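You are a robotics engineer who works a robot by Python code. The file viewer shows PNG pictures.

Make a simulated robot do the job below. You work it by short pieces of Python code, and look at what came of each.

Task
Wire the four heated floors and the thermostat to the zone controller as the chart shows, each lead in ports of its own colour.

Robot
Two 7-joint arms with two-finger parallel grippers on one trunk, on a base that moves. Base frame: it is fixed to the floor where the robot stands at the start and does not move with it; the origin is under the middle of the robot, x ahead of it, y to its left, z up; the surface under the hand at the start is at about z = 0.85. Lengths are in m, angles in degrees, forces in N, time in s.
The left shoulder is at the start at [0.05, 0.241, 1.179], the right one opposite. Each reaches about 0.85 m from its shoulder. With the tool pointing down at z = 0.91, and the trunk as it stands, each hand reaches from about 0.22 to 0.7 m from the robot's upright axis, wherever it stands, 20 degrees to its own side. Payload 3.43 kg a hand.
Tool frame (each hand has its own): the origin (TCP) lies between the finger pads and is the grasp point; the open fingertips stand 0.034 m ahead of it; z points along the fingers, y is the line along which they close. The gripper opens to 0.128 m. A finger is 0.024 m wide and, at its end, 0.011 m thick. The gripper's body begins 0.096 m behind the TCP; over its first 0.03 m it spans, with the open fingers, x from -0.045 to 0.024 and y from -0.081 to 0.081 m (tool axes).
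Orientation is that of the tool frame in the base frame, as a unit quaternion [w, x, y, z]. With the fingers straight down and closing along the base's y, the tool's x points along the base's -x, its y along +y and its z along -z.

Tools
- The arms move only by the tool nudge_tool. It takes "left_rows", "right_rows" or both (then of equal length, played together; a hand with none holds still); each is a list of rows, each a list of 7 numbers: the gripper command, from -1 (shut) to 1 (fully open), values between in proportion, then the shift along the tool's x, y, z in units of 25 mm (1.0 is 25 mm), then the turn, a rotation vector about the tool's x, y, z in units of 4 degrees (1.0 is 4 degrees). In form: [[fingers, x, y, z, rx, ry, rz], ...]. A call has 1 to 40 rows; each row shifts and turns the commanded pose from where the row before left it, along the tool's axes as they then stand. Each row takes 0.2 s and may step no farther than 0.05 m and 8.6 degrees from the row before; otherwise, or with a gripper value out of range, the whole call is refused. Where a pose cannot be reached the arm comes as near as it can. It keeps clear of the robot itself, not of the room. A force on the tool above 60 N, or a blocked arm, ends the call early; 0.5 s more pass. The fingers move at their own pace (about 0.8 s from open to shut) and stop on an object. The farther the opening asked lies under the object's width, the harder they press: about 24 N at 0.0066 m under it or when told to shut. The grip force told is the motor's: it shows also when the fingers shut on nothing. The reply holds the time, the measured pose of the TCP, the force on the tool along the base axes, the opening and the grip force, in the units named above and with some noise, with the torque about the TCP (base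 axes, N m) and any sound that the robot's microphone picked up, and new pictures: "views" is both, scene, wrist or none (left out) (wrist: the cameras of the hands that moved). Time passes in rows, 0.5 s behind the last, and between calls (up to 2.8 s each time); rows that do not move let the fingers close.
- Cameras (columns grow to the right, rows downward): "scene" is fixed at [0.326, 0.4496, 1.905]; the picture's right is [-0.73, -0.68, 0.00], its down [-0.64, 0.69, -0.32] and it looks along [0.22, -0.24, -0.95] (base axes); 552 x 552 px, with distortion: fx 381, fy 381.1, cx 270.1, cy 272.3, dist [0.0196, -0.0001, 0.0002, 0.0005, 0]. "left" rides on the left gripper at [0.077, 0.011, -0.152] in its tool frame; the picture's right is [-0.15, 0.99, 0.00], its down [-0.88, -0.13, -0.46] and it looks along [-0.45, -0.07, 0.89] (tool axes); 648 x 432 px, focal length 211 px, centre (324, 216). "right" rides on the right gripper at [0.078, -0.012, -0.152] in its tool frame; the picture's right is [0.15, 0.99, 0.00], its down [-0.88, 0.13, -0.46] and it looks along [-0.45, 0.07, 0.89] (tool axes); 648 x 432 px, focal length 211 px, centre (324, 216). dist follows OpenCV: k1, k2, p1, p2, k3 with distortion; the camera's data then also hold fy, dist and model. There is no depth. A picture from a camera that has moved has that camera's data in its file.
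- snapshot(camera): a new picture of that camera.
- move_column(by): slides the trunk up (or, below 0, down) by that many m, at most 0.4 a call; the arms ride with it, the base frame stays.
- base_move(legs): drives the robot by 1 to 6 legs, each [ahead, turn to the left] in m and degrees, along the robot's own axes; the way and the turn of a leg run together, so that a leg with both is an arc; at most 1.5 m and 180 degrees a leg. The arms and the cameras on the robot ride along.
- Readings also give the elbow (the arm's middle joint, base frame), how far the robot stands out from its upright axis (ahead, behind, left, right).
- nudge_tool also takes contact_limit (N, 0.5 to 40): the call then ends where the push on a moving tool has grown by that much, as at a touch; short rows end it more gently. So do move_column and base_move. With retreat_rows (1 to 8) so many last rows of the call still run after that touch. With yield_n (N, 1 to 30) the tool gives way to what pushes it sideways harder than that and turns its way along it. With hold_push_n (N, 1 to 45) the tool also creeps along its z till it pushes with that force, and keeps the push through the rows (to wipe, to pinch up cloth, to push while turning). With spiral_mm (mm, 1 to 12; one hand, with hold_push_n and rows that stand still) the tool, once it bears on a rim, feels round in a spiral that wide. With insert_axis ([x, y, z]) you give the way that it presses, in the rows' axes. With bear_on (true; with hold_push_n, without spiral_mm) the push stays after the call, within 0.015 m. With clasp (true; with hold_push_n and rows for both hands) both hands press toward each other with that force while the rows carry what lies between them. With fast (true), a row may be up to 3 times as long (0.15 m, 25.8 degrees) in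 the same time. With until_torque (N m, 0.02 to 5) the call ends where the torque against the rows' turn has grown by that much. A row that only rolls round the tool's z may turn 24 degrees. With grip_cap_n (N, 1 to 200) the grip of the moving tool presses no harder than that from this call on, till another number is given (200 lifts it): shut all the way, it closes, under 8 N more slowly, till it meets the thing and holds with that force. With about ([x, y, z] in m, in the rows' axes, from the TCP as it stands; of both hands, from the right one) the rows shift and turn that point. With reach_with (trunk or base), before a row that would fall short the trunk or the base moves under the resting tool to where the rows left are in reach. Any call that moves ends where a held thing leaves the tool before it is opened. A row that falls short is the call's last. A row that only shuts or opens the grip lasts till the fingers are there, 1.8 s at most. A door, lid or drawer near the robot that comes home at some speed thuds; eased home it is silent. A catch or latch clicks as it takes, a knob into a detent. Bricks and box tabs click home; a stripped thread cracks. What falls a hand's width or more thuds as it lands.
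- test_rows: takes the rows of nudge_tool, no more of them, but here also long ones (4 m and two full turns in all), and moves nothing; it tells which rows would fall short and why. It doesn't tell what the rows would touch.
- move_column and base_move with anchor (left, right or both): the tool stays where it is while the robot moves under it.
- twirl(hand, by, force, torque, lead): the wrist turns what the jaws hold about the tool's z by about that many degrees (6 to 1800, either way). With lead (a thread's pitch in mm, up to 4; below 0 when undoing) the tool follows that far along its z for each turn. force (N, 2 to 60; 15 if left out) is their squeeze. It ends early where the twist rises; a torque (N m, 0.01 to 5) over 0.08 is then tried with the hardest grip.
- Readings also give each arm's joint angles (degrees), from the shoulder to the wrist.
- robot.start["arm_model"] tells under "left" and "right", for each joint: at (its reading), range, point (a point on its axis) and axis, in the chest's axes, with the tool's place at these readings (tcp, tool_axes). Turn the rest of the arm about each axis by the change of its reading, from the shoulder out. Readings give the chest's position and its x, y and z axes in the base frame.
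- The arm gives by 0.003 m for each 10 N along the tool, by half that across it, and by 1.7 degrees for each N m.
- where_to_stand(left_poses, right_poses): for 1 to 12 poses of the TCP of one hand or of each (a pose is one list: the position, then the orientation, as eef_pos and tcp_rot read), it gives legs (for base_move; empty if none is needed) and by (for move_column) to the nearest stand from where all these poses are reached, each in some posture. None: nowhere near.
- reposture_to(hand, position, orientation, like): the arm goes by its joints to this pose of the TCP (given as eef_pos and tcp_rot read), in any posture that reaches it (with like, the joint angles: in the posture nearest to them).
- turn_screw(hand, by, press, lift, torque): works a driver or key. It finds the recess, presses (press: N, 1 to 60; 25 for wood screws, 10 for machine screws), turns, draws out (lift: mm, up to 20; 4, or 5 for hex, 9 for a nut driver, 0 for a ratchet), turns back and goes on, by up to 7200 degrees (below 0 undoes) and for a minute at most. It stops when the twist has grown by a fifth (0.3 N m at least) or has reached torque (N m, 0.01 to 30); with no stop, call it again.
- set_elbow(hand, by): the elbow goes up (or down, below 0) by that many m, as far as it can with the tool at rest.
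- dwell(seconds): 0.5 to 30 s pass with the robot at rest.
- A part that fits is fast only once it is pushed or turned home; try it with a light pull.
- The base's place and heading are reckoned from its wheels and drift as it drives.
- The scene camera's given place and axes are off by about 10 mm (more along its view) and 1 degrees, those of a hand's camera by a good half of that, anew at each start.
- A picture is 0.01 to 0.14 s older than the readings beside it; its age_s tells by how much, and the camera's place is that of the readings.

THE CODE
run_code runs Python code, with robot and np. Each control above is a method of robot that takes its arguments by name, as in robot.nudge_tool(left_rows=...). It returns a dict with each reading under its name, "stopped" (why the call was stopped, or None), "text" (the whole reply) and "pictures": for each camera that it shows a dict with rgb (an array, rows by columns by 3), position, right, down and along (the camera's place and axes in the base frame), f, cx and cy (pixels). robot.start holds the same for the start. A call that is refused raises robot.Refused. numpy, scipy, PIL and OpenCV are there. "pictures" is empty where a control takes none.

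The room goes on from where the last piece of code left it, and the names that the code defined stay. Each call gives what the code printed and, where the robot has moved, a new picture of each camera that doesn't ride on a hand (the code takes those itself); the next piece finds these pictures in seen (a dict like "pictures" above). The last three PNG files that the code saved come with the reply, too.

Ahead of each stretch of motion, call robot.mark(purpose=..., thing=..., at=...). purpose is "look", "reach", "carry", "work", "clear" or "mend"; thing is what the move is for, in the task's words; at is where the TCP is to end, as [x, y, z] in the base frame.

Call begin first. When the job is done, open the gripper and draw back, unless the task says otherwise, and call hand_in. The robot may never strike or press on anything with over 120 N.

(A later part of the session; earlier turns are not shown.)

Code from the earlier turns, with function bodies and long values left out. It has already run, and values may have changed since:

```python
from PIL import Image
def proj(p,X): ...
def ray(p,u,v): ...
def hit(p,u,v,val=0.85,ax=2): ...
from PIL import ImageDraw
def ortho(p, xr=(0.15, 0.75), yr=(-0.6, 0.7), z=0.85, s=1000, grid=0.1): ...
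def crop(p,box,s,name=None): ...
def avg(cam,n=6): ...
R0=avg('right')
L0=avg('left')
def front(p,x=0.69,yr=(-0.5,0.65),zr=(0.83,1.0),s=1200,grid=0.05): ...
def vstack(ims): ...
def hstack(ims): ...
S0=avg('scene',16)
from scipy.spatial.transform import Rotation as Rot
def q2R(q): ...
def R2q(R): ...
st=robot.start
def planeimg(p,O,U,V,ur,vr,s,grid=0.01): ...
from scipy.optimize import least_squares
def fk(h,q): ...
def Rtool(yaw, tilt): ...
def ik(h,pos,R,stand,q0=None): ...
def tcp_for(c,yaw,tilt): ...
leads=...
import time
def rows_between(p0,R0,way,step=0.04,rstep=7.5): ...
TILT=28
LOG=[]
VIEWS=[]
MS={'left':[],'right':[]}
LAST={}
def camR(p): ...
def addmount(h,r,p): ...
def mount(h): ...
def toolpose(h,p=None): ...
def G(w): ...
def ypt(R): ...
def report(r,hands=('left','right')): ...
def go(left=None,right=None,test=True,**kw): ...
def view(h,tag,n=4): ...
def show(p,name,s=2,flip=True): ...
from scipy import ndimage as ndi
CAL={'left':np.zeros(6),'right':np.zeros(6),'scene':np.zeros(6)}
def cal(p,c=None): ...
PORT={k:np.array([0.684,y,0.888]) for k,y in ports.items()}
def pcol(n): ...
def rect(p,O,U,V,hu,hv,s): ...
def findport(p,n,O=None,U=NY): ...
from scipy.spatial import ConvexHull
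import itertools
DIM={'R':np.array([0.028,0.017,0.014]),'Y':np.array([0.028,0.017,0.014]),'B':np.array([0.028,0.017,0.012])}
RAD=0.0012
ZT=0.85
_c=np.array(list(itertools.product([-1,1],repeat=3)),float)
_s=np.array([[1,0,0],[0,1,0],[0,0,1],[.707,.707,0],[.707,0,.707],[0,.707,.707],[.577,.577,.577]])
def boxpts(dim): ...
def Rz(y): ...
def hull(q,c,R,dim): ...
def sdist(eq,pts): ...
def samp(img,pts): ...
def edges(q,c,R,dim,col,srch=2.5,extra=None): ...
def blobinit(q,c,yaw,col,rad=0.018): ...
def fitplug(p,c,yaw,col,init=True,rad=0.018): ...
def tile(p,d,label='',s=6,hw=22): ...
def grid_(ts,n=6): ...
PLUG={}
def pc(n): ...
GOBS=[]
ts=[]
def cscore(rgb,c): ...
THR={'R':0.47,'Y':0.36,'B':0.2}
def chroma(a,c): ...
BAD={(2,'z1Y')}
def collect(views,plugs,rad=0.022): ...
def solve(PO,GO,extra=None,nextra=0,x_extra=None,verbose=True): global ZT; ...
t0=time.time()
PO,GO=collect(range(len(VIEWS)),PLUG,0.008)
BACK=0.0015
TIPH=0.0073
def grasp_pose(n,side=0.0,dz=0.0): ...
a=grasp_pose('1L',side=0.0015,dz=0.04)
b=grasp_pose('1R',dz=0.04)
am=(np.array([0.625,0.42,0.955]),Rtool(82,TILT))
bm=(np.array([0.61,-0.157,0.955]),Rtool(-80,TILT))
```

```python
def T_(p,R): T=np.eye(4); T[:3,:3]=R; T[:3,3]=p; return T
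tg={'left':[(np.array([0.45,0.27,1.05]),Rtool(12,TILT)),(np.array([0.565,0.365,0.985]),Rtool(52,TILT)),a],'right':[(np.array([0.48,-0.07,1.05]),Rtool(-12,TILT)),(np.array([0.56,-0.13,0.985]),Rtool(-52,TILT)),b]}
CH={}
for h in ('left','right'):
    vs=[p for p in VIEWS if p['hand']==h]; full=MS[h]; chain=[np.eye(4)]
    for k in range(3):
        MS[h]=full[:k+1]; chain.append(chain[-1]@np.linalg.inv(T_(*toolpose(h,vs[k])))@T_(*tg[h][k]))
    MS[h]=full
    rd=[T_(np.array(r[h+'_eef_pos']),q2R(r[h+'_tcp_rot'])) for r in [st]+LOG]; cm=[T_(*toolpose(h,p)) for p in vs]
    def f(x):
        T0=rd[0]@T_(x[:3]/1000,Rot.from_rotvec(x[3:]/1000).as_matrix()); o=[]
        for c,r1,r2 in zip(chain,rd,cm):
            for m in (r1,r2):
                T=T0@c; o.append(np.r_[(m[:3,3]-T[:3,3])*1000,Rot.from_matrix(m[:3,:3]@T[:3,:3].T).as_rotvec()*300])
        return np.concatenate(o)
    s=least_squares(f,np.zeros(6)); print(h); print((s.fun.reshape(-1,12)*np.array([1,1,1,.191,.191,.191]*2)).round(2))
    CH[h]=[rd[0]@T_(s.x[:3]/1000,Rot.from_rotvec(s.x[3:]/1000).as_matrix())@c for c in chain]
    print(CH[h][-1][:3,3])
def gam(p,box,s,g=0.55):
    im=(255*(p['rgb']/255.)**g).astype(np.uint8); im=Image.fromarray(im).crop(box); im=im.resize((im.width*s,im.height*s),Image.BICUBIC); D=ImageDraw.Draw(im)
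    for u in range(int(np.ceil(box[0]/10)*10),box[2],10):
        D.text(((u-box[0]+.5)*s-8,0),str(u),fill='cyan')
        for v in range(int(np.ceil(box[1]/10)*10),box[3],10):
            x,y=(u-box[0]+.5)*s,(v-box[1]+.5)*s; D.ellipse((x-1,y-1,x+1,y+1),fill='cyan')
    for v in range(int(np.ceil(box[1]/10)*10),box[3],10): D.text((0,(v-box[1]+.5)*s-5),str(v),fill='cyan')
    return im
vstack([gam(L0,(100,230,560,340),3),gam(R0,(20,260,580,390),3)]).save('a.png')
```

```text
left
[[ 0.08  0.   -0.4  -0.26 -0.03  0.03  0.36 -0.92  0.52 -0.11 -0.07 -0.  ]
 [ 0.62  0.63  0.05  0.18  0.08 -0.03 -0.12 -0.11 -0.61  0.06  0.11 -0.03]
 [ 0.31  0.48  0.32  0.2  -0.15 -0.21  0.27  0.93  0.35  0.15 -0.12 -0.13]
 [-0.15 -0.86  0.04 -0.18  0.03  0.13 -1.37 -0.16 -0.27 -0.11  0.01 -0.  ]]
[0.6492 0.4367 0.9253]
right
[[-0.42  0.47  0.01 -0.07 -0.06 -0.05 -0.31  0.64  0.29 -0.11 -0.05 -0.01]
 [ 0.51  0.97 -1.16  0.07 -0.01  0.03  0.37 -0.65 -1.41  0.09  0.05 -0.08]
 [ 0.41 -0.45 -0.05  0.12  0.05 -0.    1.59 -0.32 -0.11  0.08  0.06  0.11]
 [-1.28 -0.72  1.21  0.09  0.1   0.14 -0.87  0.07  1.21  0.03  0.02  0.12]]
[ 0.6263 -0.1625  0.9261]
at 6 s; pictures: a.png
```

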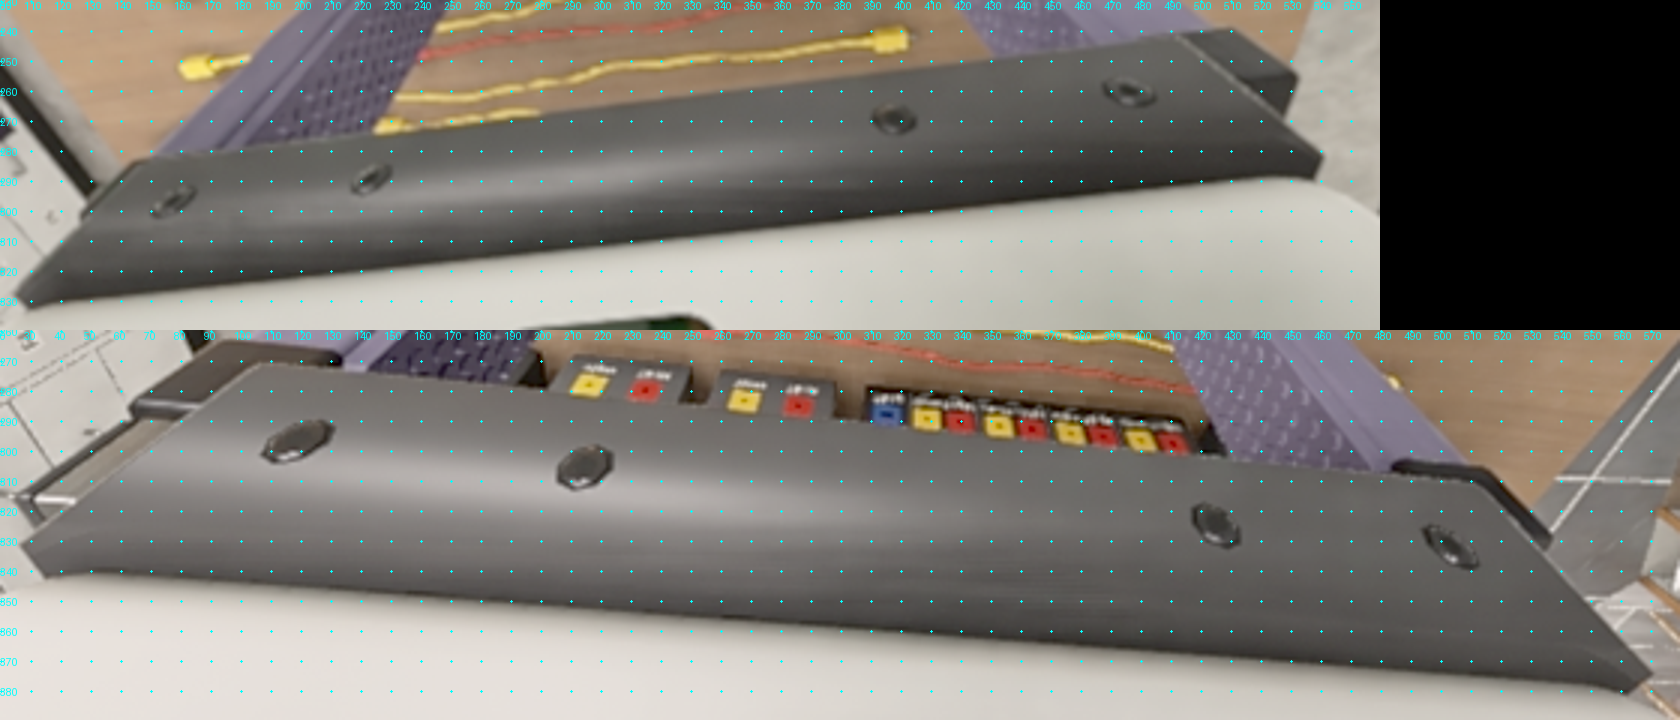

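```python
from scipy.sparse import lil_matrix
def meas_pose(h,p,r):
    t,R=toolpose(h,p); R2=q2R(r[h+'_tcp_rot'])
    return T_((t+np.array(r[h+'_eef_pos']))/2,Rot.from_matrix([R,R2]).mean().as_matrix())
for p,r in zip(VIEWS,[st,st]+[LOG[i//2] for i in range(6)]): p['r']={k:v for k,v in r.items() if k!='pictures'}; p['dx']=np.zeros(6)
def view(h,tag,n=4):
    p=avg(h,n); p['hand']=h; p['tag']=tag; p['r']=LOG[-1]; p['w']=LOG[-1][h+'_gripper_width']; p['dx']=np.zeros(6); p['cmd']=CMD[h].copy(); VIEWS.append(p); return p
CMD={h:CH[h][-1].copy() for h in CH}
MT={}
for h in CH:
    t,Rm=mount(h); MT[h]=T_(t+Rm@CAL[h][:3],Rm@Rot.from_rotvec(CAL[h][3:]).as_matrix())
def dT(x): return T_(x[:3]/1000,Rot.from_rotvec(x[3:6]/1000).as_matrix())
def Ttool(p,dx=None):
    if 'Tm' not in p: p['Tm']=meas_pose(p['hand'],p,p['r'])
    return p['Tm']@dT(p['dx'] if dx is None else dx)
def camT(p,T):
    return dict(rgb=p['rgb'],f=p['f'],cx=p['cx'],cy=p['cy'],position=T[:3,3],right=T[:3,0],down=T[:3,1],along=T[:3,2])
def cal(p,c=None):
    if p.get('hand','scene')=='scene':
        R=camR(p); c=CAL['scene'] if c is None else c; q=dict(p); q['position']=p['position']+R@c[:3]; R2=R@Rot.from_rotvec(c[3:6]).as_matrix()
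        q['right'],q['down'],q['along']=R2[:,0],R2[:,1],R2[:,2]; return q
    return camT(p,Ttool(p)@MT[p['hand']])
SCR={'left':np.array([(157,296.3),(223,289),(397.3,269),(475.7,260),(105.5,327.5),(540,282)]),'right':np.array([(118.7,296.3),(214.3,305.2),(424.5,324.3),(502.5,331.8),(27,331),(569.5,374.5)])}
SX=np.array([22.,-100,50,27,24,-110,60])
PIN={}   # extra in-hand observations come later
def solve2(PO,GO,verbose=True):
    global ZT,SX
    for p in VIEWS: p.pop('Tm',None)
    pn=list(PORT); gn=sorted({g[1] for g in GO}); vs=sorted({o[0] for o in PO+GO})
    B={'left':np.zeros(6),'right':np.zeros(6),'zt':np.array([ZT*1000]),'sx':SX.copy(),'eb':np.zeros(2)}
    for c in DIM: B['d'+c]=DIM[c]*1000
    for n in pn: B[n]=PORT[n]*1000
    for n in gn: B[n]=np.r_[PLUG[n]['xy']*1000,PLUG[n]['yaw']]
    for i in vs: B[i]=VIEWS[i]['dx'].copy()
    Q=lambda i,m,dx:camT(VIEWS[i],Ttool(VIEWS[i],dx)@MT[VIEWS[i]['hand']]@dT(m))
    F=[]
    for i,n,d in PO:
        uv=d['huv'] if d['con']>0.45 else 0.5*(d['huv']+d['uv']); sg=0.15 if d['con']>0.45 else 0.25
        F.append(('port',[VIEWS[i]['hand'],i,n],lambda m,dx,P,i=i,uv=uv,sg=sg:(proj(Q(i,m,dx),P/1000)-uv)/sg))
    for i,n,d in GO:
        def fp(m,dx,g,dim,zt,eb,i=i,d=d):
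            uv=proj(Q(i,m,dx),(np.r_[g[:2],zt[0]+dim[2]/2]/1000)+boxpts(dim/1000)@Rz(g[2]).T)
            return (sdist(ConvexHull(uv).equations,d['E'])-eb[int(VIEWS[i]['hand']=='right')])/(0.25*np.sqrt(len(d['E'])/5))
        F.append(('plug',[VIEWS[i]['hand'],i,n,'d'+PLUG[n]['col'],'zt','eb'],fp))
    for i in vs: F.append(('view',[i],lambda dx:dx/np.array([.4,.4,.4,1,1,1])))
    for h in ('left','right'):
        def fs(m,s,h=h):
            X=np.array([[s[0],-s[2],s[1]],[s[0],-s[3],s[1]],[s[0],s[3],s[1]],[s[0],s[2],s[1]],[s[4],-s[6],s[5]],[s[4],s[6],s[5]]])/1000
            return ((proj(camT(L0,MT[h]@dT(m)),X)-SCR[h])/np.array([.5,.5,.5,.5,1,1])[:,None]).ravel()
        F.append(('screw',[h,'sx'],fs)); F.append(('pr',[h],lambda m:m/10))
    F.append(('pr',['sx'],lambda s:(s-np.array([22.,-100,50,27,24,-110,60]))/30)); F.append(('pr',['eb'],lambda e:e/0.5))
    F.append(('pr',['dR','dY','dB'],lambda a,b,c:np.r_[(a-[27,17,14])/3,(b-a)/0.5,(c-a)/1.5]))
    def fpp(*P):
        P3=np.array(P); yy=P3[4:13,1]-P3[4:13,1].mean(); xx=P3[4:13,0]-P3[4:13,0].mean()
        return np.r_[(P3[:,2]-P3[:,2].mean())/0.15,[(P3[a,0]-P3[a+1,0])/0.4 for a in(0,2,13,15)],(xx-yy*(xx@yy)/(yy@yy))/0.1,(P3[:,0]-P3[:,0].mean())/2]
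    F.append(('pr',pn,fpp))
    for n in gn: F.append(('pr',[n],lambda g,y=PLUG[n]['yaw']:np.array([(g[2]-y)/5])))
    keys=list(B); off=np.r_[0,np.cumsum([len(B[k]) for k in keys])]; ix={k:off[j] for j,k in enumerate(keys)}; N=off[-1]
    for it in range(4):
        H=np.zeros((N,N)); g=np.zeros(N); stat={}
        for kind,ks,fn in F:
            A=[B[k].copy() for k in ks]; r=fn(*A); J=[]; cols=[]
            for a_,k in zip(A,ks):
                for j in range(len(a_)):
                    a_[j]+=0.02; J.append((fn(*A)-r)/0.02); a_[j]-=0.02; cols.append(ix[k]+j)
            J=np.array(J).T; sc=np.sqrt(len(r)/5) if kind=='plug' else 1
            w=1/np.sqrt(1+(r*sc/2)**2) if kind in('port','plug','screw') else np.ones(len(r))
            H[np.ix_(cols,cols)]+=J.T@(J*w[:,None]); g[cols]+=J.T@(r*w); stat.setdefault(kind,[]).append(r*sc)
        dx=-np.linalg.solve(H+1e-4*np.eye(N),g)
        for k in keys: B[k]=B[k]+dx[ix[k]:ix[k]+len(B[k])]
    sd=np.sqrt(np.diag(np.linalg.inv(H+1e-4*np.eye(N))))
    for h in MT: MT[h]=MT[h]@dT(B[h])
    ZT=B['zt'][0]/1000; SX=B['sx']
    for c in DIM: DIM[c]=B['d'+c]/1000
    for n in pn: PORT[n]=B[n]/1000
    for n in gn: PLUG[n]['xy']=B[n][:2]/1000; PLUG[n]['yaw']=B[n][2]
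    for i in vs: VIEWS[i]['dx']=B[i]
    if verbose:
        print({k:round(float(np.sqrt(np.mean(np.concatenate(v)**2))),2) for k,v in stat.items()})
        for h in MT: print(h,(MT[h][:3,3]*1000).round(1),'change',B[h].round(1),'sd',sd[ix[h]:ix[h]+6].round(2))
        print('ZT',round(ZT,4),round(sd[ix['zt']],2),{c:(DIM[c]*1000).round(1).tolist() for c in DIM},'sx',SX.round(1),'eb',B['eb'])
        print({n:(PORT[n]*1000).round(1).tolist() for n in pn}); print({n:B[n].round(1).tolist() for n in gn})
        print({i:B[i].round(1).tolist() for i in vs})
t0=time.time()
for k in range(2):
    PO,GO=collect(range(len(VIEWS)),PLUG,0.008); print(len(PO),len(GO)); solve2(PO,GO,k==1); print(time.time()-t0)
def overlay_fingers(p,box=(280,150,370,220),s=10):
    q=camT(p,MT[p['hand']]); im=gam(p,box,s,0.7); D=ImageDraw.Draw(im); w=p['w']/2
    T=lambda X:tuple((proj(q,X)-np.array(box[:2])+.5)*s)
    for sg in(-1,1):
        for y in (w,w+0.011):
            D.line([T([0.012,sg*y,-0.01]),T([0.012,sg*y,0.034]),T([-0.012,sg*y,0.034]),T([-0.012,sg*y,-0.01])],fill='lime')
    return im
hstack([overlay_fingers(VIEWS[4],(275,160,385,230),7),overlay_fingers(VIEWS[5],(260,165,370,235),7)]).save('a.png')
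hstack([overlay_fingers(VIEWS[6],(275,140,385,230),7),overlay_fingers(VIEWS[7],(260,140,370,235),7)]).save('b.png')
```

```text
57 52
12.400168180465698
57 49
{'port': 0.33, 'plug': 1.22, 'view': 0.68, 'screw': 0.49, 'pr': 0.29}
left [  71.5   13.9 -159.5] change [ 0.   0.4 -0.2 -0.3 -0.4  0.2] sd [0.36 0.92 0.68 1.06 0.88 0.68]
right [  73.    -7.9 -145.9] change [-0.   0.5 -0.2 -0.2  0.3  0.3] sd [0.24 0.92 0.67 0.94 0.84 0.65]
ZT 0.8515 1.23 {'R': [26.2, 16.4, 12.7], 'Y': [25.9, 16.6, 13.7], 'B': [26.1, 15.6, 12.5]} sx [  20.5 -104.9   55.6   30.5   19.8 -115.4   66.5] eb [0.4956 0.2619]
{'slR': [678.8, 550.2, 890.4], 'slY': [678.8, 500.2, 890.4], 'clR': [678.5, 411.1, 890.4], 'clY': [678.4, 360.4, 890.5], 'z1R': [678.8, 273.3, 890.4], 'z1Y': [678.8, 241.3, 890.4], 'z2R': [678.8, 203.3, 890.4], 'z2Y': [678.8, 171.3, 890.4], 'z3R': [678.8, 133.0, 890.4], 'z3Y': [678.8, 100.9, 890.4], 'z4R': [678.8, 63.0, 890.4], 'z4Y': [678.8, 31.0, 890.4], 'stat': [678.8, -7.0, 890.4], 'maR': [679.1, -90.2, 890.4], 'maY': [679.1, -140.3, 890.4], 'moR': [679.0, -230.3, 890.4], 'moY': [679.2, -280.2, 890.4], 'th': [679.2, -390.0, 890.4]}
{'1R': [624.6, -179.9, -90.9], '2L': [606.2, 474.3, 85.9], '2R': [573.8, -158.0, -93.6], '3L': [536.7, 353.3, 90.4], '3R': [543.7, -280.9, -91.0], '4L': [484.9, 521.3, 90.0], '4R': [488.0, -111.4, -90.0], '5L': [444.8, 317.1, 93.5], '5R': [469.9, -315.6, -87.9], '6L': [436.3, 531.5, 86.8], '6R': [405.7, -100.3, -92.4], '7L': [366.0, 336.3, 95.7], '7R': [380.1, -296.3, -91.1], '8L': [336.4, 494.2, 89.9], '8R': [338.2, -137.0, -89.7], '9L': [310.7, 410.8, 91.3], '9R': [314.5, -223.9, -89.9]}
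{0: [-0.1, 0.1, -0.0, -0.3, -0.2, -0.8], 1: [0.2, -0.1, -0.1, 0.2, -0.0, -0.5], 2: [-0.0, 0.0, 0.4, 0.5, 0.8, 0.4], 3: [0.5, 0.8, 0.2, -0.1, 0.7, -0.3], 4: [0.4, 0.3, 0.1, 0.3, 0.1, 0.2], 5: [-0.5, -0.2, -0.2, 0.5, -0.5, 0.7], 6: [-0.2, -0.0, -0.6, -0.9, -0.6, 0.7], 7: [-0.2, 0.5, 0.3, -0.8, -0.3, 0.1]}
24.333788871765137
at 6 s; pictures: a.png, b.png
```

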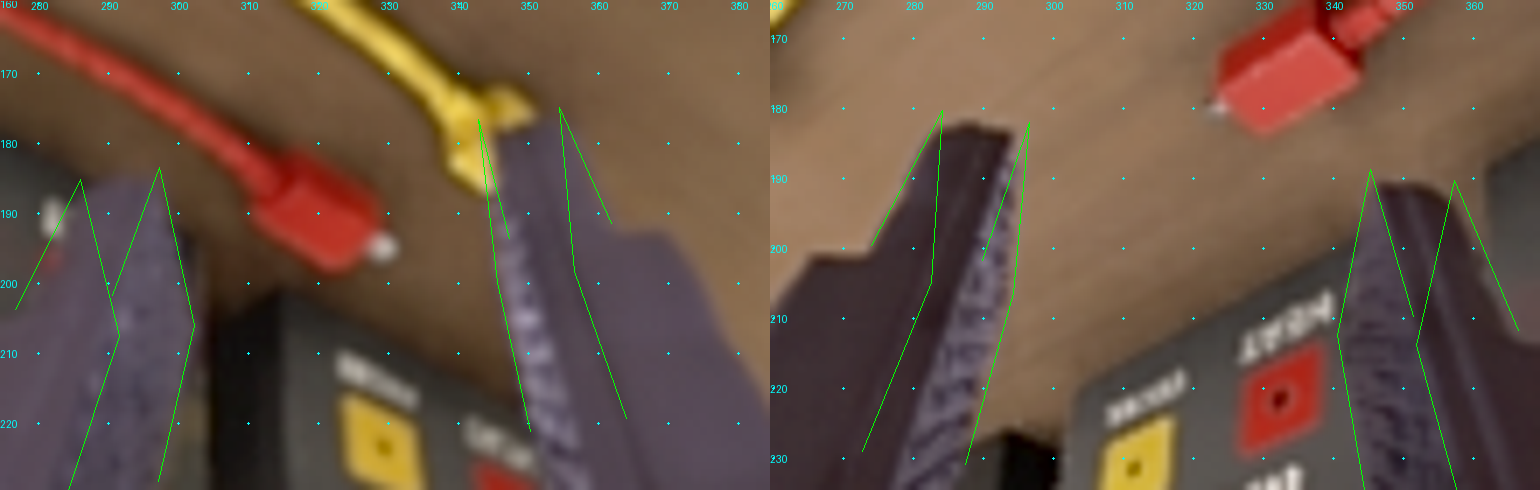

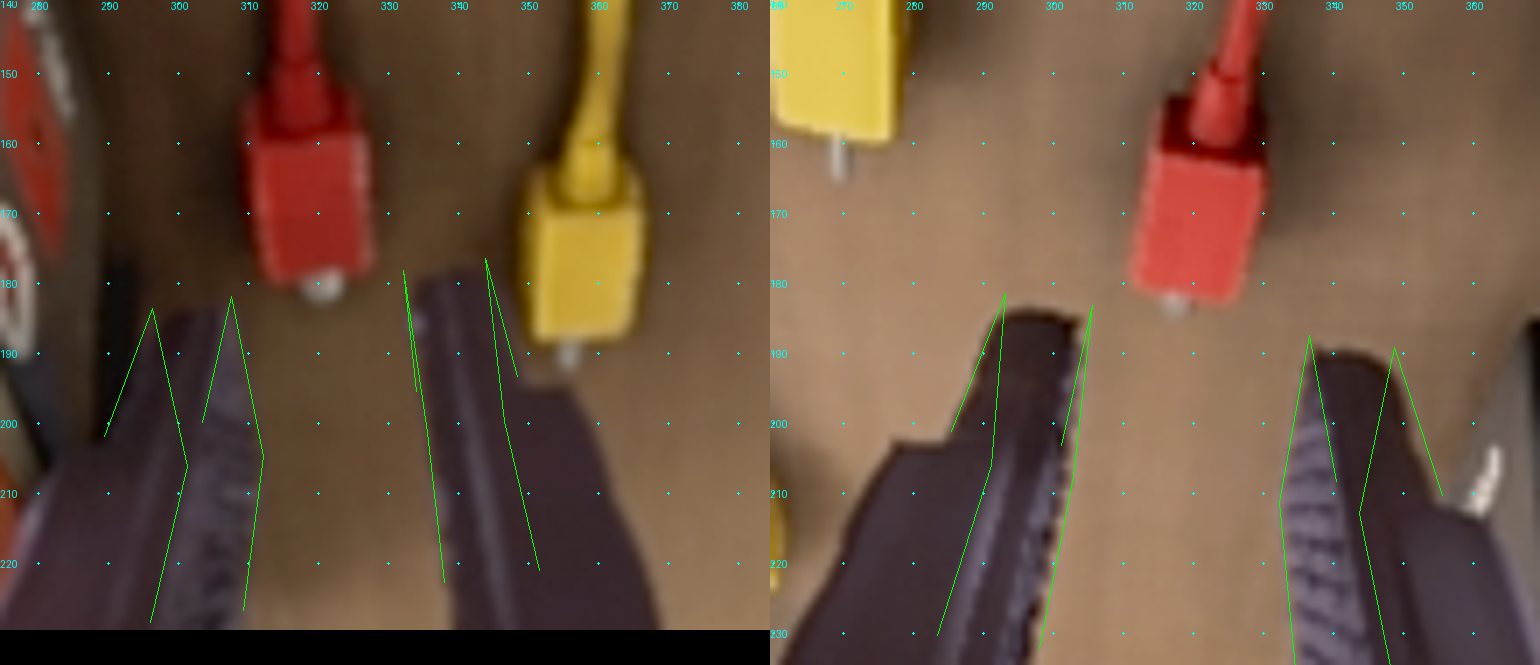

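```python
def go(left=None,right=None,test=True,**kw):
    rows={}; W={'left':left,'right':right}
    for h,w in W.items():
        if w is not None: rows[h+'_rows']=rows_between(CMD[h][:3,3],CMD[h][:3,:3],w)
    n=max(len(v) for v in rows.values())
    for k,v in rows.items():
        while len(v)<n: v.append([v[-1][0],0,0,0,0,0,0])
    if test:
        tx=robot.test_rows(**rows)['text']
        if 'every row is in reach' not in tx or 'short' in tx:
            print('TEST:',tx); raise RuntimeError('not in reach')
    r=robot.nudge_tool(**rows,views='none',**kw)
    for h,w in W.items():
        if w is not None: CMD[h]=T_(w[-1][0],w[-1][1])
    report(r,[k[:-5] for k in rows])
    if r['stopped'] or 'hold_push_n' in kw:
        for h,w in W.items():
            if w is not None: CMD[h]=NOW[h].copy()
    return r
NOW={}
def report(r,hands=('left','right')):
    LAST['r']=r; LOG.append({k:v for k,v in r.items() if k!='pictures'})
    print('t',r['t'],'stopped:',r['stopped'],'chest',r.get('chest position'))
    known=('t:','left_','right_','trunk travel','robot x','stands out','chest','left joints allow','right joints allow')
    for l in r['text'].split('\n'):
        if not l.startswith(known): print('  >>',l)
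    for h in ('left','right'):
        p=robot.snapshot(camera=h)['pictures'][h]; addmount(h,r,p); NOW[h]=T=meas_pose(h,p,r)
        if h in hands: print(' ',h,T[:3,3],'-cmd',((T[:3,3]-CMD[h][:3,3])*1000).round(1),ypt(T[:3,:3]).round(2),'F',r[h+'_force'],'w',r[h+'_gripper_width'],'g',r[h+'_grip_force'],'q',np.round(r[h+'_joint angles']).astype(int).tolist())
ts=[]
for n in ('1L','1R'):
  for i in range(2,8):
    d=fitplug(VIEWS[i],pc(n),PLUG[n]['yaw'],'R',rad=0.015)
    if d is not None: print(n,i,d['c'],round(d['yaw'],1),round(d['rms'],2),round(d['cov'],2)); ts.append(tile(VIEWS[i],d,f'{i} {n}'))
grid_(ts,4).save('a.png')
print([ (Ttool(VIEWS[i])[:3,3]-CMD[VIEWS[i]['hand']][:3,3])*1000 for i in (6,7)])
```

```text
1L 2 [0.6488 0.4521 0.8579] 91.1 0.43 0.36
1L 4 [0.6482 0.451  0.8579] 95.7 0.49 0.39
1L 6 [0.6493 0.4539 0.8579] 93.4 0.32 0.35
1R 2 [ 0.625  -0.1811  0.8579] -89.4 0.33 0.64
1R 3 [ 0.6243 -0.1801  0.8579] -90.1 0.19 0.46
1R 5 [ 0.6245 -0.18    0.8579] -92.6 0.28 0.68
1R 7 [ 0.6244 -0.1801  0.8579] -91.9 0.37 0.78
[array([-0.7446, -0.6383,  0.5153]), array([-0.6031, -0.62  ,  1.0696])]
at 6 s; pictures: a.png
```

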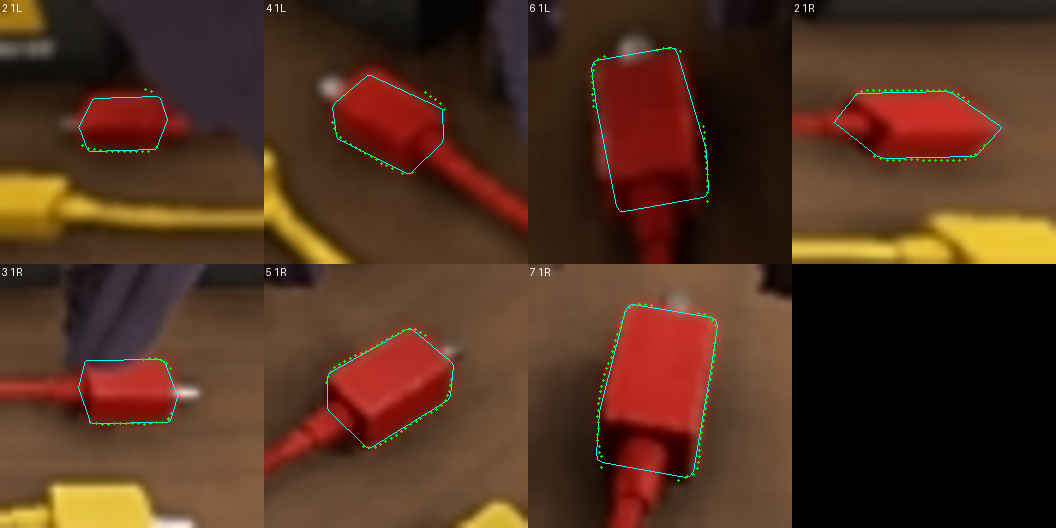

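```python
EB={'left':0.45,'right':0.25}
def edges(q,c,R,dim,col,srch=2.5,mask=None):
    V,eq=hull(q,c,R,dim); img=q['rgb'].astype(float)
    pin=proj(q,c+np.array([[x,y,z] for x in(dim[0]/2,dim[0]/2+0.013) for y in(-1,1) for z in(-1,1)])*[1,0.0065 if col=='B' else 0.003,0.003]@R.T)
    rel=proj(q,c+np.array([[x,y,z] for x in(-dim[0]/2,-dim[0]/2-0.03) for y in(-1,1) for z in(-1,1)])*[1,0.0045,0.0045]@R.T)
    ex=[ConvexHull(pin).equations,ConvexHull(rel).equations]
    SC=cscore(img,col); CHR=chroma(img,col); FB=img[...,2]-img[...,1]
    sm=lambda A,pts:ndi.map_coordinates(A,[pts[...,1],pts[...,0]],order=1,mode='nearest')
    out=[]; Vc=np.vstack([V,V[:1]]); seg=np.linalg.norm(np.diff(Vc,axis=0),axis=1); cs=np.r_[0,np.cumsum(seg)]
    for s_ in np.arange(0,cs[-1],1.0):
        i=min(np.searchsorted(cs,s_,'right')-1,len(seg)-1); d=(Vc[i+1]-Vc[i])/seg[i]; x=Vc[i]+d*(s_-cs[i]); n=np.array([d[1],-d[0]])
        if (x-V.mean(0))@n<0: n=-n
        if not(4<x[0]<img.shape[1]-4 and 4<x[1]<img.shape[0]-4): continue
        if min(sdist(e,x[None])[0] for e in ex)<1.0: continue
        ts=np.arange(-srch-2,srch+2.01,0.25); pts=x+ts[:,None]*n; ch=sm(CHR,pts); sc=sm(SC,pts)
        g=ch[:-8]-ch[8:]; g[:4]=0; g[-5:]=0; j=int(g.argmax())+4
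        ci,co=ch[j-7:j-4].mean(),ch[j+6:j+9].mean()
        if g.max()<0.08 or ci<THR[col] or ci-co<0.13: continue
        if col!='B' and sm(FB,pts[j+6:j+9]).mean()>4: continue
        si,so=sc[j-7:j-4].mean(),sc[j+6:j+9].mean()
        if si-so<12: continue
        a=(sc-so)/(si-so); kk=[m for m in range(j-6,j+7) if a[m]>=.5>a[m+1]]
        if not kk: continue
        m=kk[-1]; out.append(x+n*(ts[m]+0.25*(a[m]-.5)/(a[m]-a[m+1])))
    return np.array(out).reshape(-1,2)
def blobinit(q,c,yaw,col,rad=0.018):
    s=2000; U=Rz(yaw)[:,0]; V=Rz(yaw)[:,1]
    im,A,B=rect(q,c,U,V,0.045+rad,0.045+rad,s); m=np.clip((chroma(im.astype(float),col)-THR[col])/0.2+0.3,0,1)
    k=ndi.uniform_filter(m,(int(0.019*s),int(0.029*s))); k=ndi.gaussian_filter(k,6)*(np.hypot(A,B)<rad)
    i=np.unravel_index(k.argmax(),k.shape); return c+A[i]*U+B[i]*V,k.max()
def fitplug(p,c,yaw,col,init=True,rad=0.018):
    q=cal(p); c=np.array(c,float); dim=DIM[col]; eb=EB.get(p['hand'],0.3)
    if (c-q['position'])@q['along']<0.08: return None
    uv=proj(q,c)
    if not(15<uv[0]<q['rgb'].shape[1]-15 and 15<uv[1]<q['rgb'].shape[0]-15): return None
    if init:
        c,k=blobinit(q,c,yaw,col,rad)
        if k<0.5: return None
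    x=np.array([c[0]*1000,c[1]*1000,yaw])
    for it,srch in enumerate((3.5,2.5,1.5)):
        E=edges(q,np.r_[x[:2]/1000,c[2]],Rz(x[2]),dim,col,srch)
        if len(E)<12: return None
        f=lambda x:np.r_[sdist(hull(q,np.r_[x[:2]/1000,c[2]],Rz(x[2]),dim)[1],E)-eb,(x[2]-yaw)/10]
        s=least_squares(f,x,loss='soft_l1',f_scale=0.3); x=s.x
    V,_=hull(q,np.r_[x[:2]/1000,c[2]],Rz(x[2]),dim); per=np.linalg.norm(V-np.roll(V,1,0),axis=1).sum()
    return dict(c=np.r_[x[:2]/1000,c[2]],yaw=x[2],E=E,rms=np.sqrt(np.mean(s.fun**2)),cov=len(E)/per,V=V)
PLUG['1L']['xy']=np.array([0.649,0.4535])
for k in range(2):
    PO,GO=collect(range(len(VIEWS)),PLUG,0.006); print(len(PO),len(GO)); solve2(PO,GO,k==1)
grid_([tile(VIEWS[i],d,f'{i} {n}') for i,n,d in GO][-18:]).save('a.png')
```

```text
56 56
57 56
{'port': 0.32, 'plug': 1.55, 'view': 0.78, 'screw': 0.49, 'pr': 0.33}
left [  71.4   14.1 -159.7] change [ 0.1  0.3 -0.2  0.2 -0.1  0. ] sd [0.34 0.8  0.62 0.98 0.85 0.67]
right [  73.    -8.  -145.8] change [-0.   0.3 -0.2  0.1 -0.   0.1] sd [0.23 0.79 0.6  0.87 0.85 0.65]
ZT 0.8519 1.06 {'R': [26.3, 16.3, 12.7], 'Y': [26.5, 17.1, 13.8], 'B': [26.2, 16.4, 13.5]} sx [  19.8 -104.3   56.4   30.9   19.  -115.    67.4] eb [0.4763 0.3048]
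{'slR': [678.5, 550.3, 890.2], 'slY': [678.5, 500.3, 890.2], 'clR': [678.4, 411.2, 890.2], 'clY': [678.4, 360.5, 890.2], 'z1R': [678.7, 273.4, 890.2], 'z1Y': [678.7, 241.4, 890.2], 'z2R': [678.8, 203.3, 890.2], 'z2Y': [678.8, 171.2, 890.2], 'z3R': [678.8, 133.0, 890.2], 'z3Y': [678.8, 100.8, 890.2], 'z4R': [678.8, 63.0, 890.2], 'z4Y': [678.9, 30.9, 890.2], 'stat': [678.9, -7.1, 890.2], 'maR': [679.2, -90.3, 890.2], 'maY': [679.2, -140.4, 890.2], 'moR': [679.1, -230.5, 890.2], 'moY': [679.3, -280.4, 890.2], 'th': [679.4, -390.3, 890.2]}
{'1L': [649.5, 452.7, 86.9], '1R': [624.5, -179.5, -91.4], '2L': [606.0, 474.3, 86.5], '2R': [573.5, -157.9, -92.8], '3L': [536.2, 352.6, 90.9], '3R': [543.7, -280.9, -91.6], '4L': [484.6, 521.2, 89.8], '4R': [487.9, -111.3, -90.0], '5L': [444.5, 316.9, 92.4], '5R': [469.8, -315.5, -87.6], '6L': [435.9, 531.5, 86.4], '6R': [405.5, -100.3, -92.5], '7L': [366.3, 337.5, 95.2], '7R': [380.0, -296.3, -92.6], '8L': [336.2, 494.2, 90.1], '8R': [337.9, -138.0, -91.8], '9L': [310.1, 410.0, 91.8], '9R': [314.2, -224.0, -89.7]}
{0: [-0.2, 0.1, 0.1, -0.1, -0.1, -0.8], 1: [0.4, -0.1, -0.1, -0.1, 0.2, -0.5], 2: [-0.1, -0.0, 0.4, 0.6, 1.4, 0.1], 3: [0.6, 0.8, 0.1, -0.3, 0.9, -0.5], 4: [0.4, 0.3, 0.2, 0.1, -0.0, 0.6], 5: [-0.5, -0.2, -0.2, 0.5, -0.6, 0.7], 6: [-0.3, -0.0, -0.9, -0.9, -1.0, 0.7], 7: [-0.2, 0.6, 0.3, -0.1, -0.8, 0.2]}
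at 6 s; pictures: a.png
```

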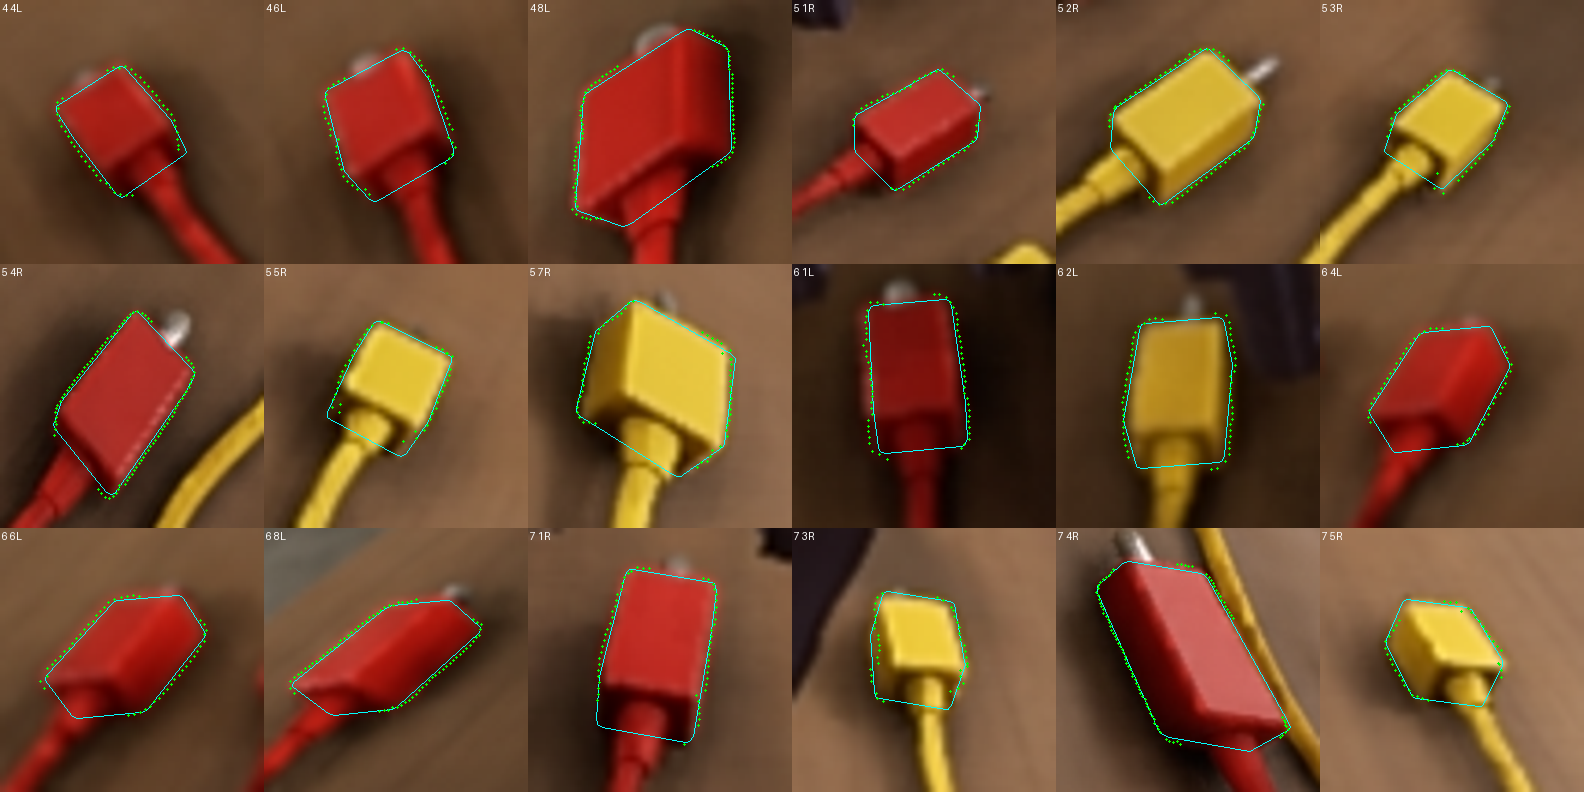

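```python
TIPH=0.0066
PLUG['1L']['yaw']=88.5
a=grasp_pose('1L',side=0.0018); b=grasp_pose('1R'); print(a[0],b[0])
go(left=[(*a,G(0.024),4)],right=[(*b,G(0.028),4)],contact_limit=5)
def zoom(p,box=(264,120,384,240),s=6,g=0.8):
    im=(255*(p['rgb']/255.)**g).astype(np.uint8); im=Image.fromarray(im).crop(box); return im.resize((im.width*s,im.height*s),Image.BICUBIC).rotate(180)
pl=view('left','g1'); pr=view('right','g1'); hstack([zoom(pl),zoom(pr)]).save('a.png')
```

```text
[0.6473 0.4352 0.8885] [ 0.6249 -0.1621  0.8885]
t 8.1 stopped: None chest [0.0004, -0.0005, 1.1776]
  left [0.6466 0.4339 0.8884] -cmd [-0.7 -1.3 -0.1] [88.58 27.82  0.02] F [0.5, 0.6, -0.4] w 0.0237 g 0.0 q [83, 19, -95, 23, -114, 84, -84]
  right [ 0.6236 -0.1636  0.8888] -cmd [-1.3 -1.5  0.4] [-91.31  27.89   0.05] F [-0.1, -0.2, 0.3] w 0.028 g 0.1 q [84, -13, -108, 11, -100, 93, -64]
at 8 s; pictures: scene, a.png
```

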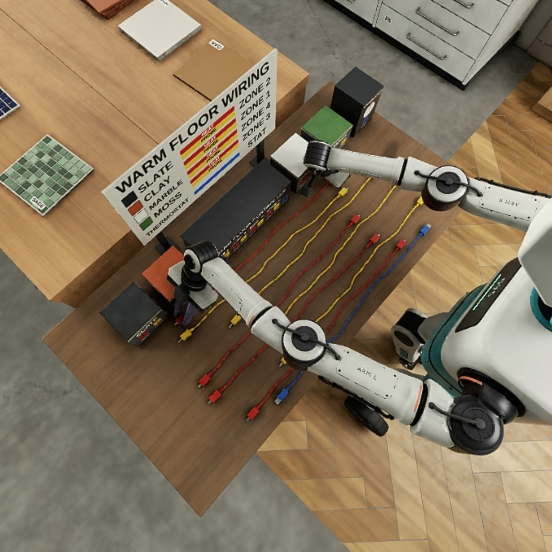

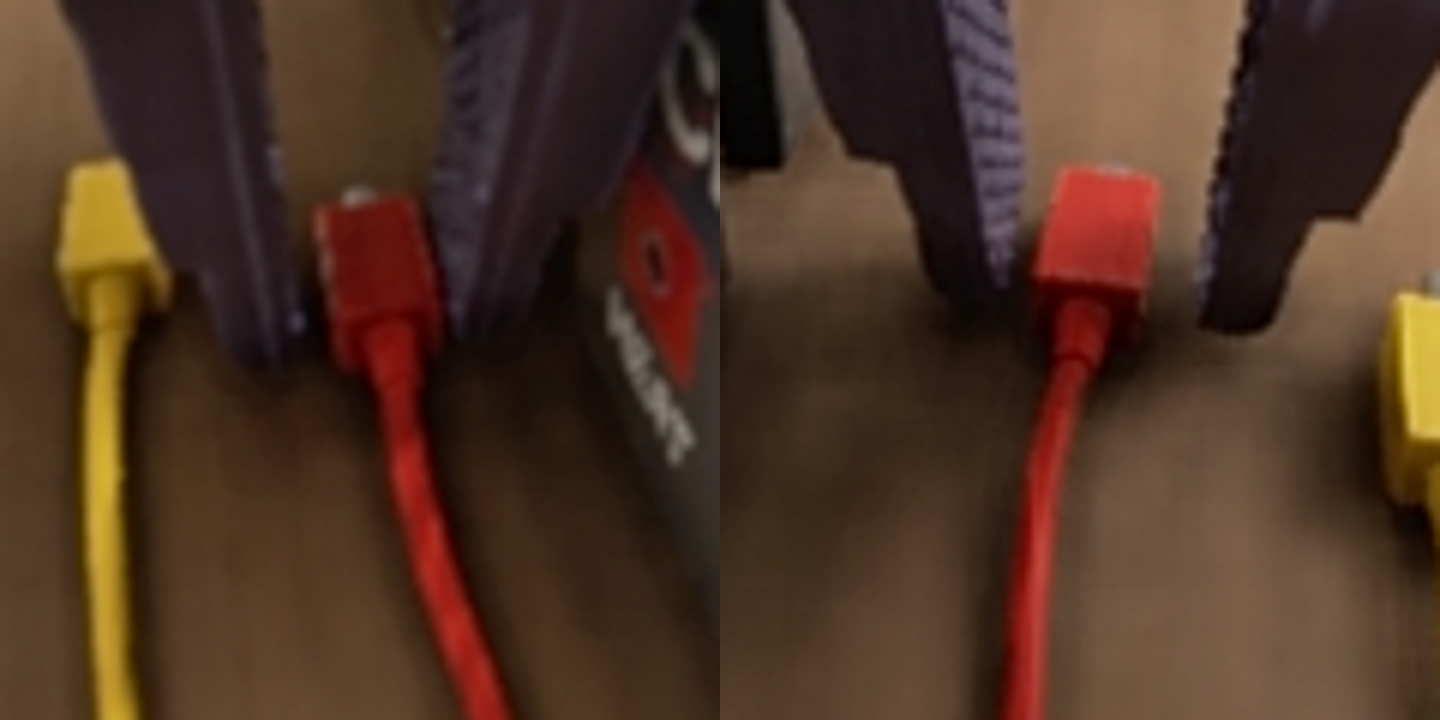

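```python
def cur(h): return CMD[h][:3,3].copy(),CMD[h][:3,:3].copy()
go(left=[(*cur('left'),-1,1)],right=[(*cur('right'),-1,1)])
pl=view('left','c1'); pr=view('right','c1'); hstack([zoom(pl),zoom(pr)]).save('a.png')
```

```text
t 9.1 stopped: None chest [0.0003, -0.0005, 1.1776]
  left [0.6471 0.4346 0.8878] -cmd [-0.1 -0.6 -0.6] [88.64 27.81 -0.01] F [-0.8, 0.2, -0.4] w 0.0151 g 23.5 q [83, 19, -95, 23, -114, 83, -84]
  right [ 0.6235 -0.1635  0.8888] -cmd [-1.4 -1.4  0.3] [-91.31  27.89   0.05] F [0.1, 0.0, -0.1] w 0.0149 g 23.5 q [84, -13, -108, 11, -100, 93, -64]
at 9 s; pictures: scene, a.png
```

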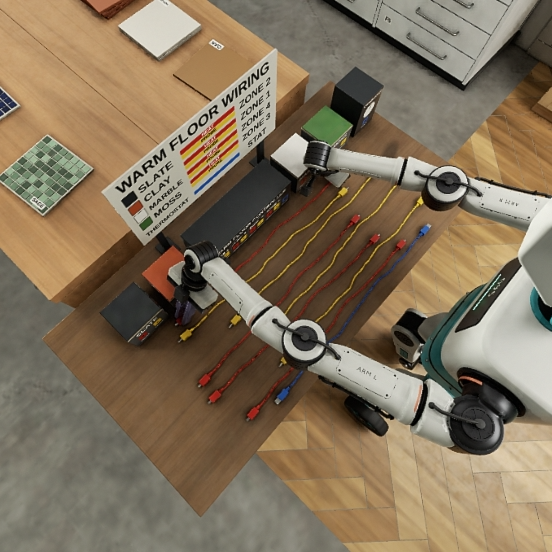

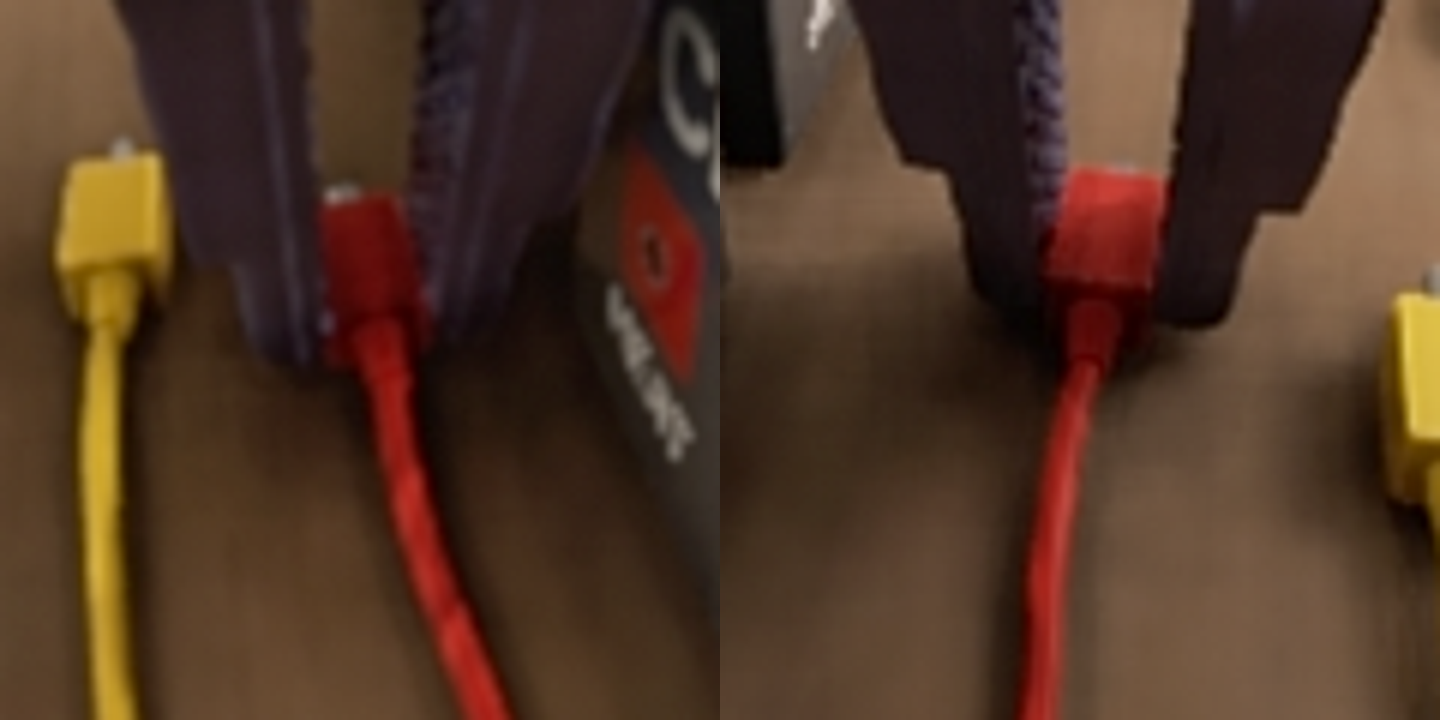

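```python
def refine_view(p,plugs=(),use_ports=True,verbose=False):
    """re-estimate the tool pose of one view from the known ports"""
    obs=[]
    for n in PORT:
        d=findport(p,n)
        if d is not None and np.abs(d['size']-24.4).max()<2.0 and np.abs(d['hoff']).max()<1.3 and np.abs(d['off']).max()<3: obs.append((n,d['huv'] if d['con']>0.45 else 0.5*(d['huv']+d['uv']),0.15 if d['con']>0.45 else 0.3))
    def f(dx):
        q=camT(p,Ttool(p,dx)@MT[p['hand']])
        return np.concatenate([dx/np.array([.4,.4,.4,1,1,1])]+[(proj(q,PORT[n])-uv)/s for n,uv,s in obs])
    p['dx']=least_squares(f,np.zeros(6)).x
    if verbose: print([o[0] for o in obs],p['dx'].round(2))
HOLD={}
def hold_from(h,n,pg,pcl):
    d=fitplug(pg,pc(n),PLUG[n]['yaw'],PLUG[n]['col'],rad=0.006)
    c=d['c'] if d is not None else pc(n)
    Tg=Ttool(pg); loc=Tg[:3,:3].T@(c-Tg[:3,3]); tl=ypt(Tg[:3,:3])[1]
    print(h,n,'seen-model',((c-pc(n))*1000).round(1),None if d is None else (round(d['rms'],2),round(d['cov'],2)),'in tool',(loc*1000).round(2),'tilt',round(tl,2))
    HOLD[h]=dict(n=n,col=PLUG[n]['col'],c=np.array([loc[0],0,loc[2]]),tilt=tl); return d
def plug_in_tool(h):
    H=HOLD[h]; return T_(H['c'],Rtool(0,H['tilt']).T)
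def topview(p,h,s=12000):
    q=camT(p,MT[h]); T=plug_in_tool(h); dim=DIM[HOLD[h]['col']]
    im,A,B=rect(q,T[:3,3]+T[:3,2]*dim[2]/2,-T[:3,1],-T[:3,0],0.016,0.028,s)
    return im,A,B,dim
def inhand(p,h,draw=True):
    im,A,B,dim=topview(p,h); col=HOLD[h]['col']; sc=cscore(im,col); a=A[0]*1000; b=B[:,0]*1000
    def cross(prof,t,lo,hi,ins,outs):
        i_=np.mean(prof[(t>ins[0])&(t<ins[1])]); o_=np.mean(prof[(t>outs[0])&(t<outs[1])]); v=(prof-o_)/(i_-o_)-.5
        k=[j for j in range(len(t)-1) if lo<t[j]<hi and v[j]*v[j+1]<=0]
        return t[k[len(k)//2]] if k else np.nan
    res=[]
    for b0,b1 in ((-10,-3),(3,10)):
        pr=sc[(b>b0)&(b<b1)].mean(0); l=cross(pr,a,-11,-4,(-4,0),(-14,-11)); r_=cross(pr,a,4,11,(0,4),(11,14)); res.append(((l+r_)/2,r_-l))
    pr=sc[:,(np.abs(a-res[0][0])<6)].mean(1); fe=cross(pr,b,-19,-8,(-8,-3),(-22,-18))
    lum=im.astype(float).mean(2)[:,(np.abs(a-res[1][0])<6.0)].mean(1); g=np.gradient(ndi.gaussian_filter1d(lum,6)); m=(b>9)&(b<17); re=b[m][g[m].argmin()]
    out=dict(lat=-(res[0][0]+res[1][0])/2,latf=-res[0][0],latr=-res[1][0],w=(res[0][1]+res[1][1])/2,front=-fe,rear=-re)
    print(h,'in hand',{k:round(float(v),2) for k,v in out.items()})
    I=Image.fromarray(im); D=ImageDraw.Draw(I); s=12; D.rectangle([(16-dim[1]*500)*s,(28-dim[0]*500)*s,(16+dim[1]*500)*s,(28+dim[0]*500)*s],outline='cyan'); out['im']=I
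    return out
ims=[]
for h,n,ig,ic in (('left','1L',8,10),('right','1R',9,11)):
    refine_view(VIEWS[ig],verbose=True); d=hold_from(h,n,VIEWS[ig],VIEWS[ic]); ims.append(inhand(VIEWS[ic],h)['im'])
    if d: ims.append(tile(VIEWS[ig],d))
hstack(ims).save('a.png')
```

```text
['clY'] [-0.46  0.06 -0.01  0.01  0.1  -0.07]
left 1L seen-model [-0.9 -0.7  0. ] (np.float64(0.52), np.float64(0.59)) in tool [-1.4  -1.6  35.22] tilt 27.81
left in hand {'lat': -0.21, 'latf': -0.33, 'latr': -0.08, 'w': 13.92, 'front': 14.38, 'rear': -13.71}
['maY'] [-0.06  0.34 -0.18 -0.04  0.03  0.06]
right 1R seen-model [0.1 0.3 0. ] (np.float64(0.34), np.float64(0.6)) in tool [ 0.57  1.04 34.53] tilt 27.89
right in hand {'lat': -0.27, 'latf': -0.33, 'latr': -0.21, 'w': 15.71, 'front': 13.62, 'rear': -13.38}
at 9 s; pictures: a.png
```

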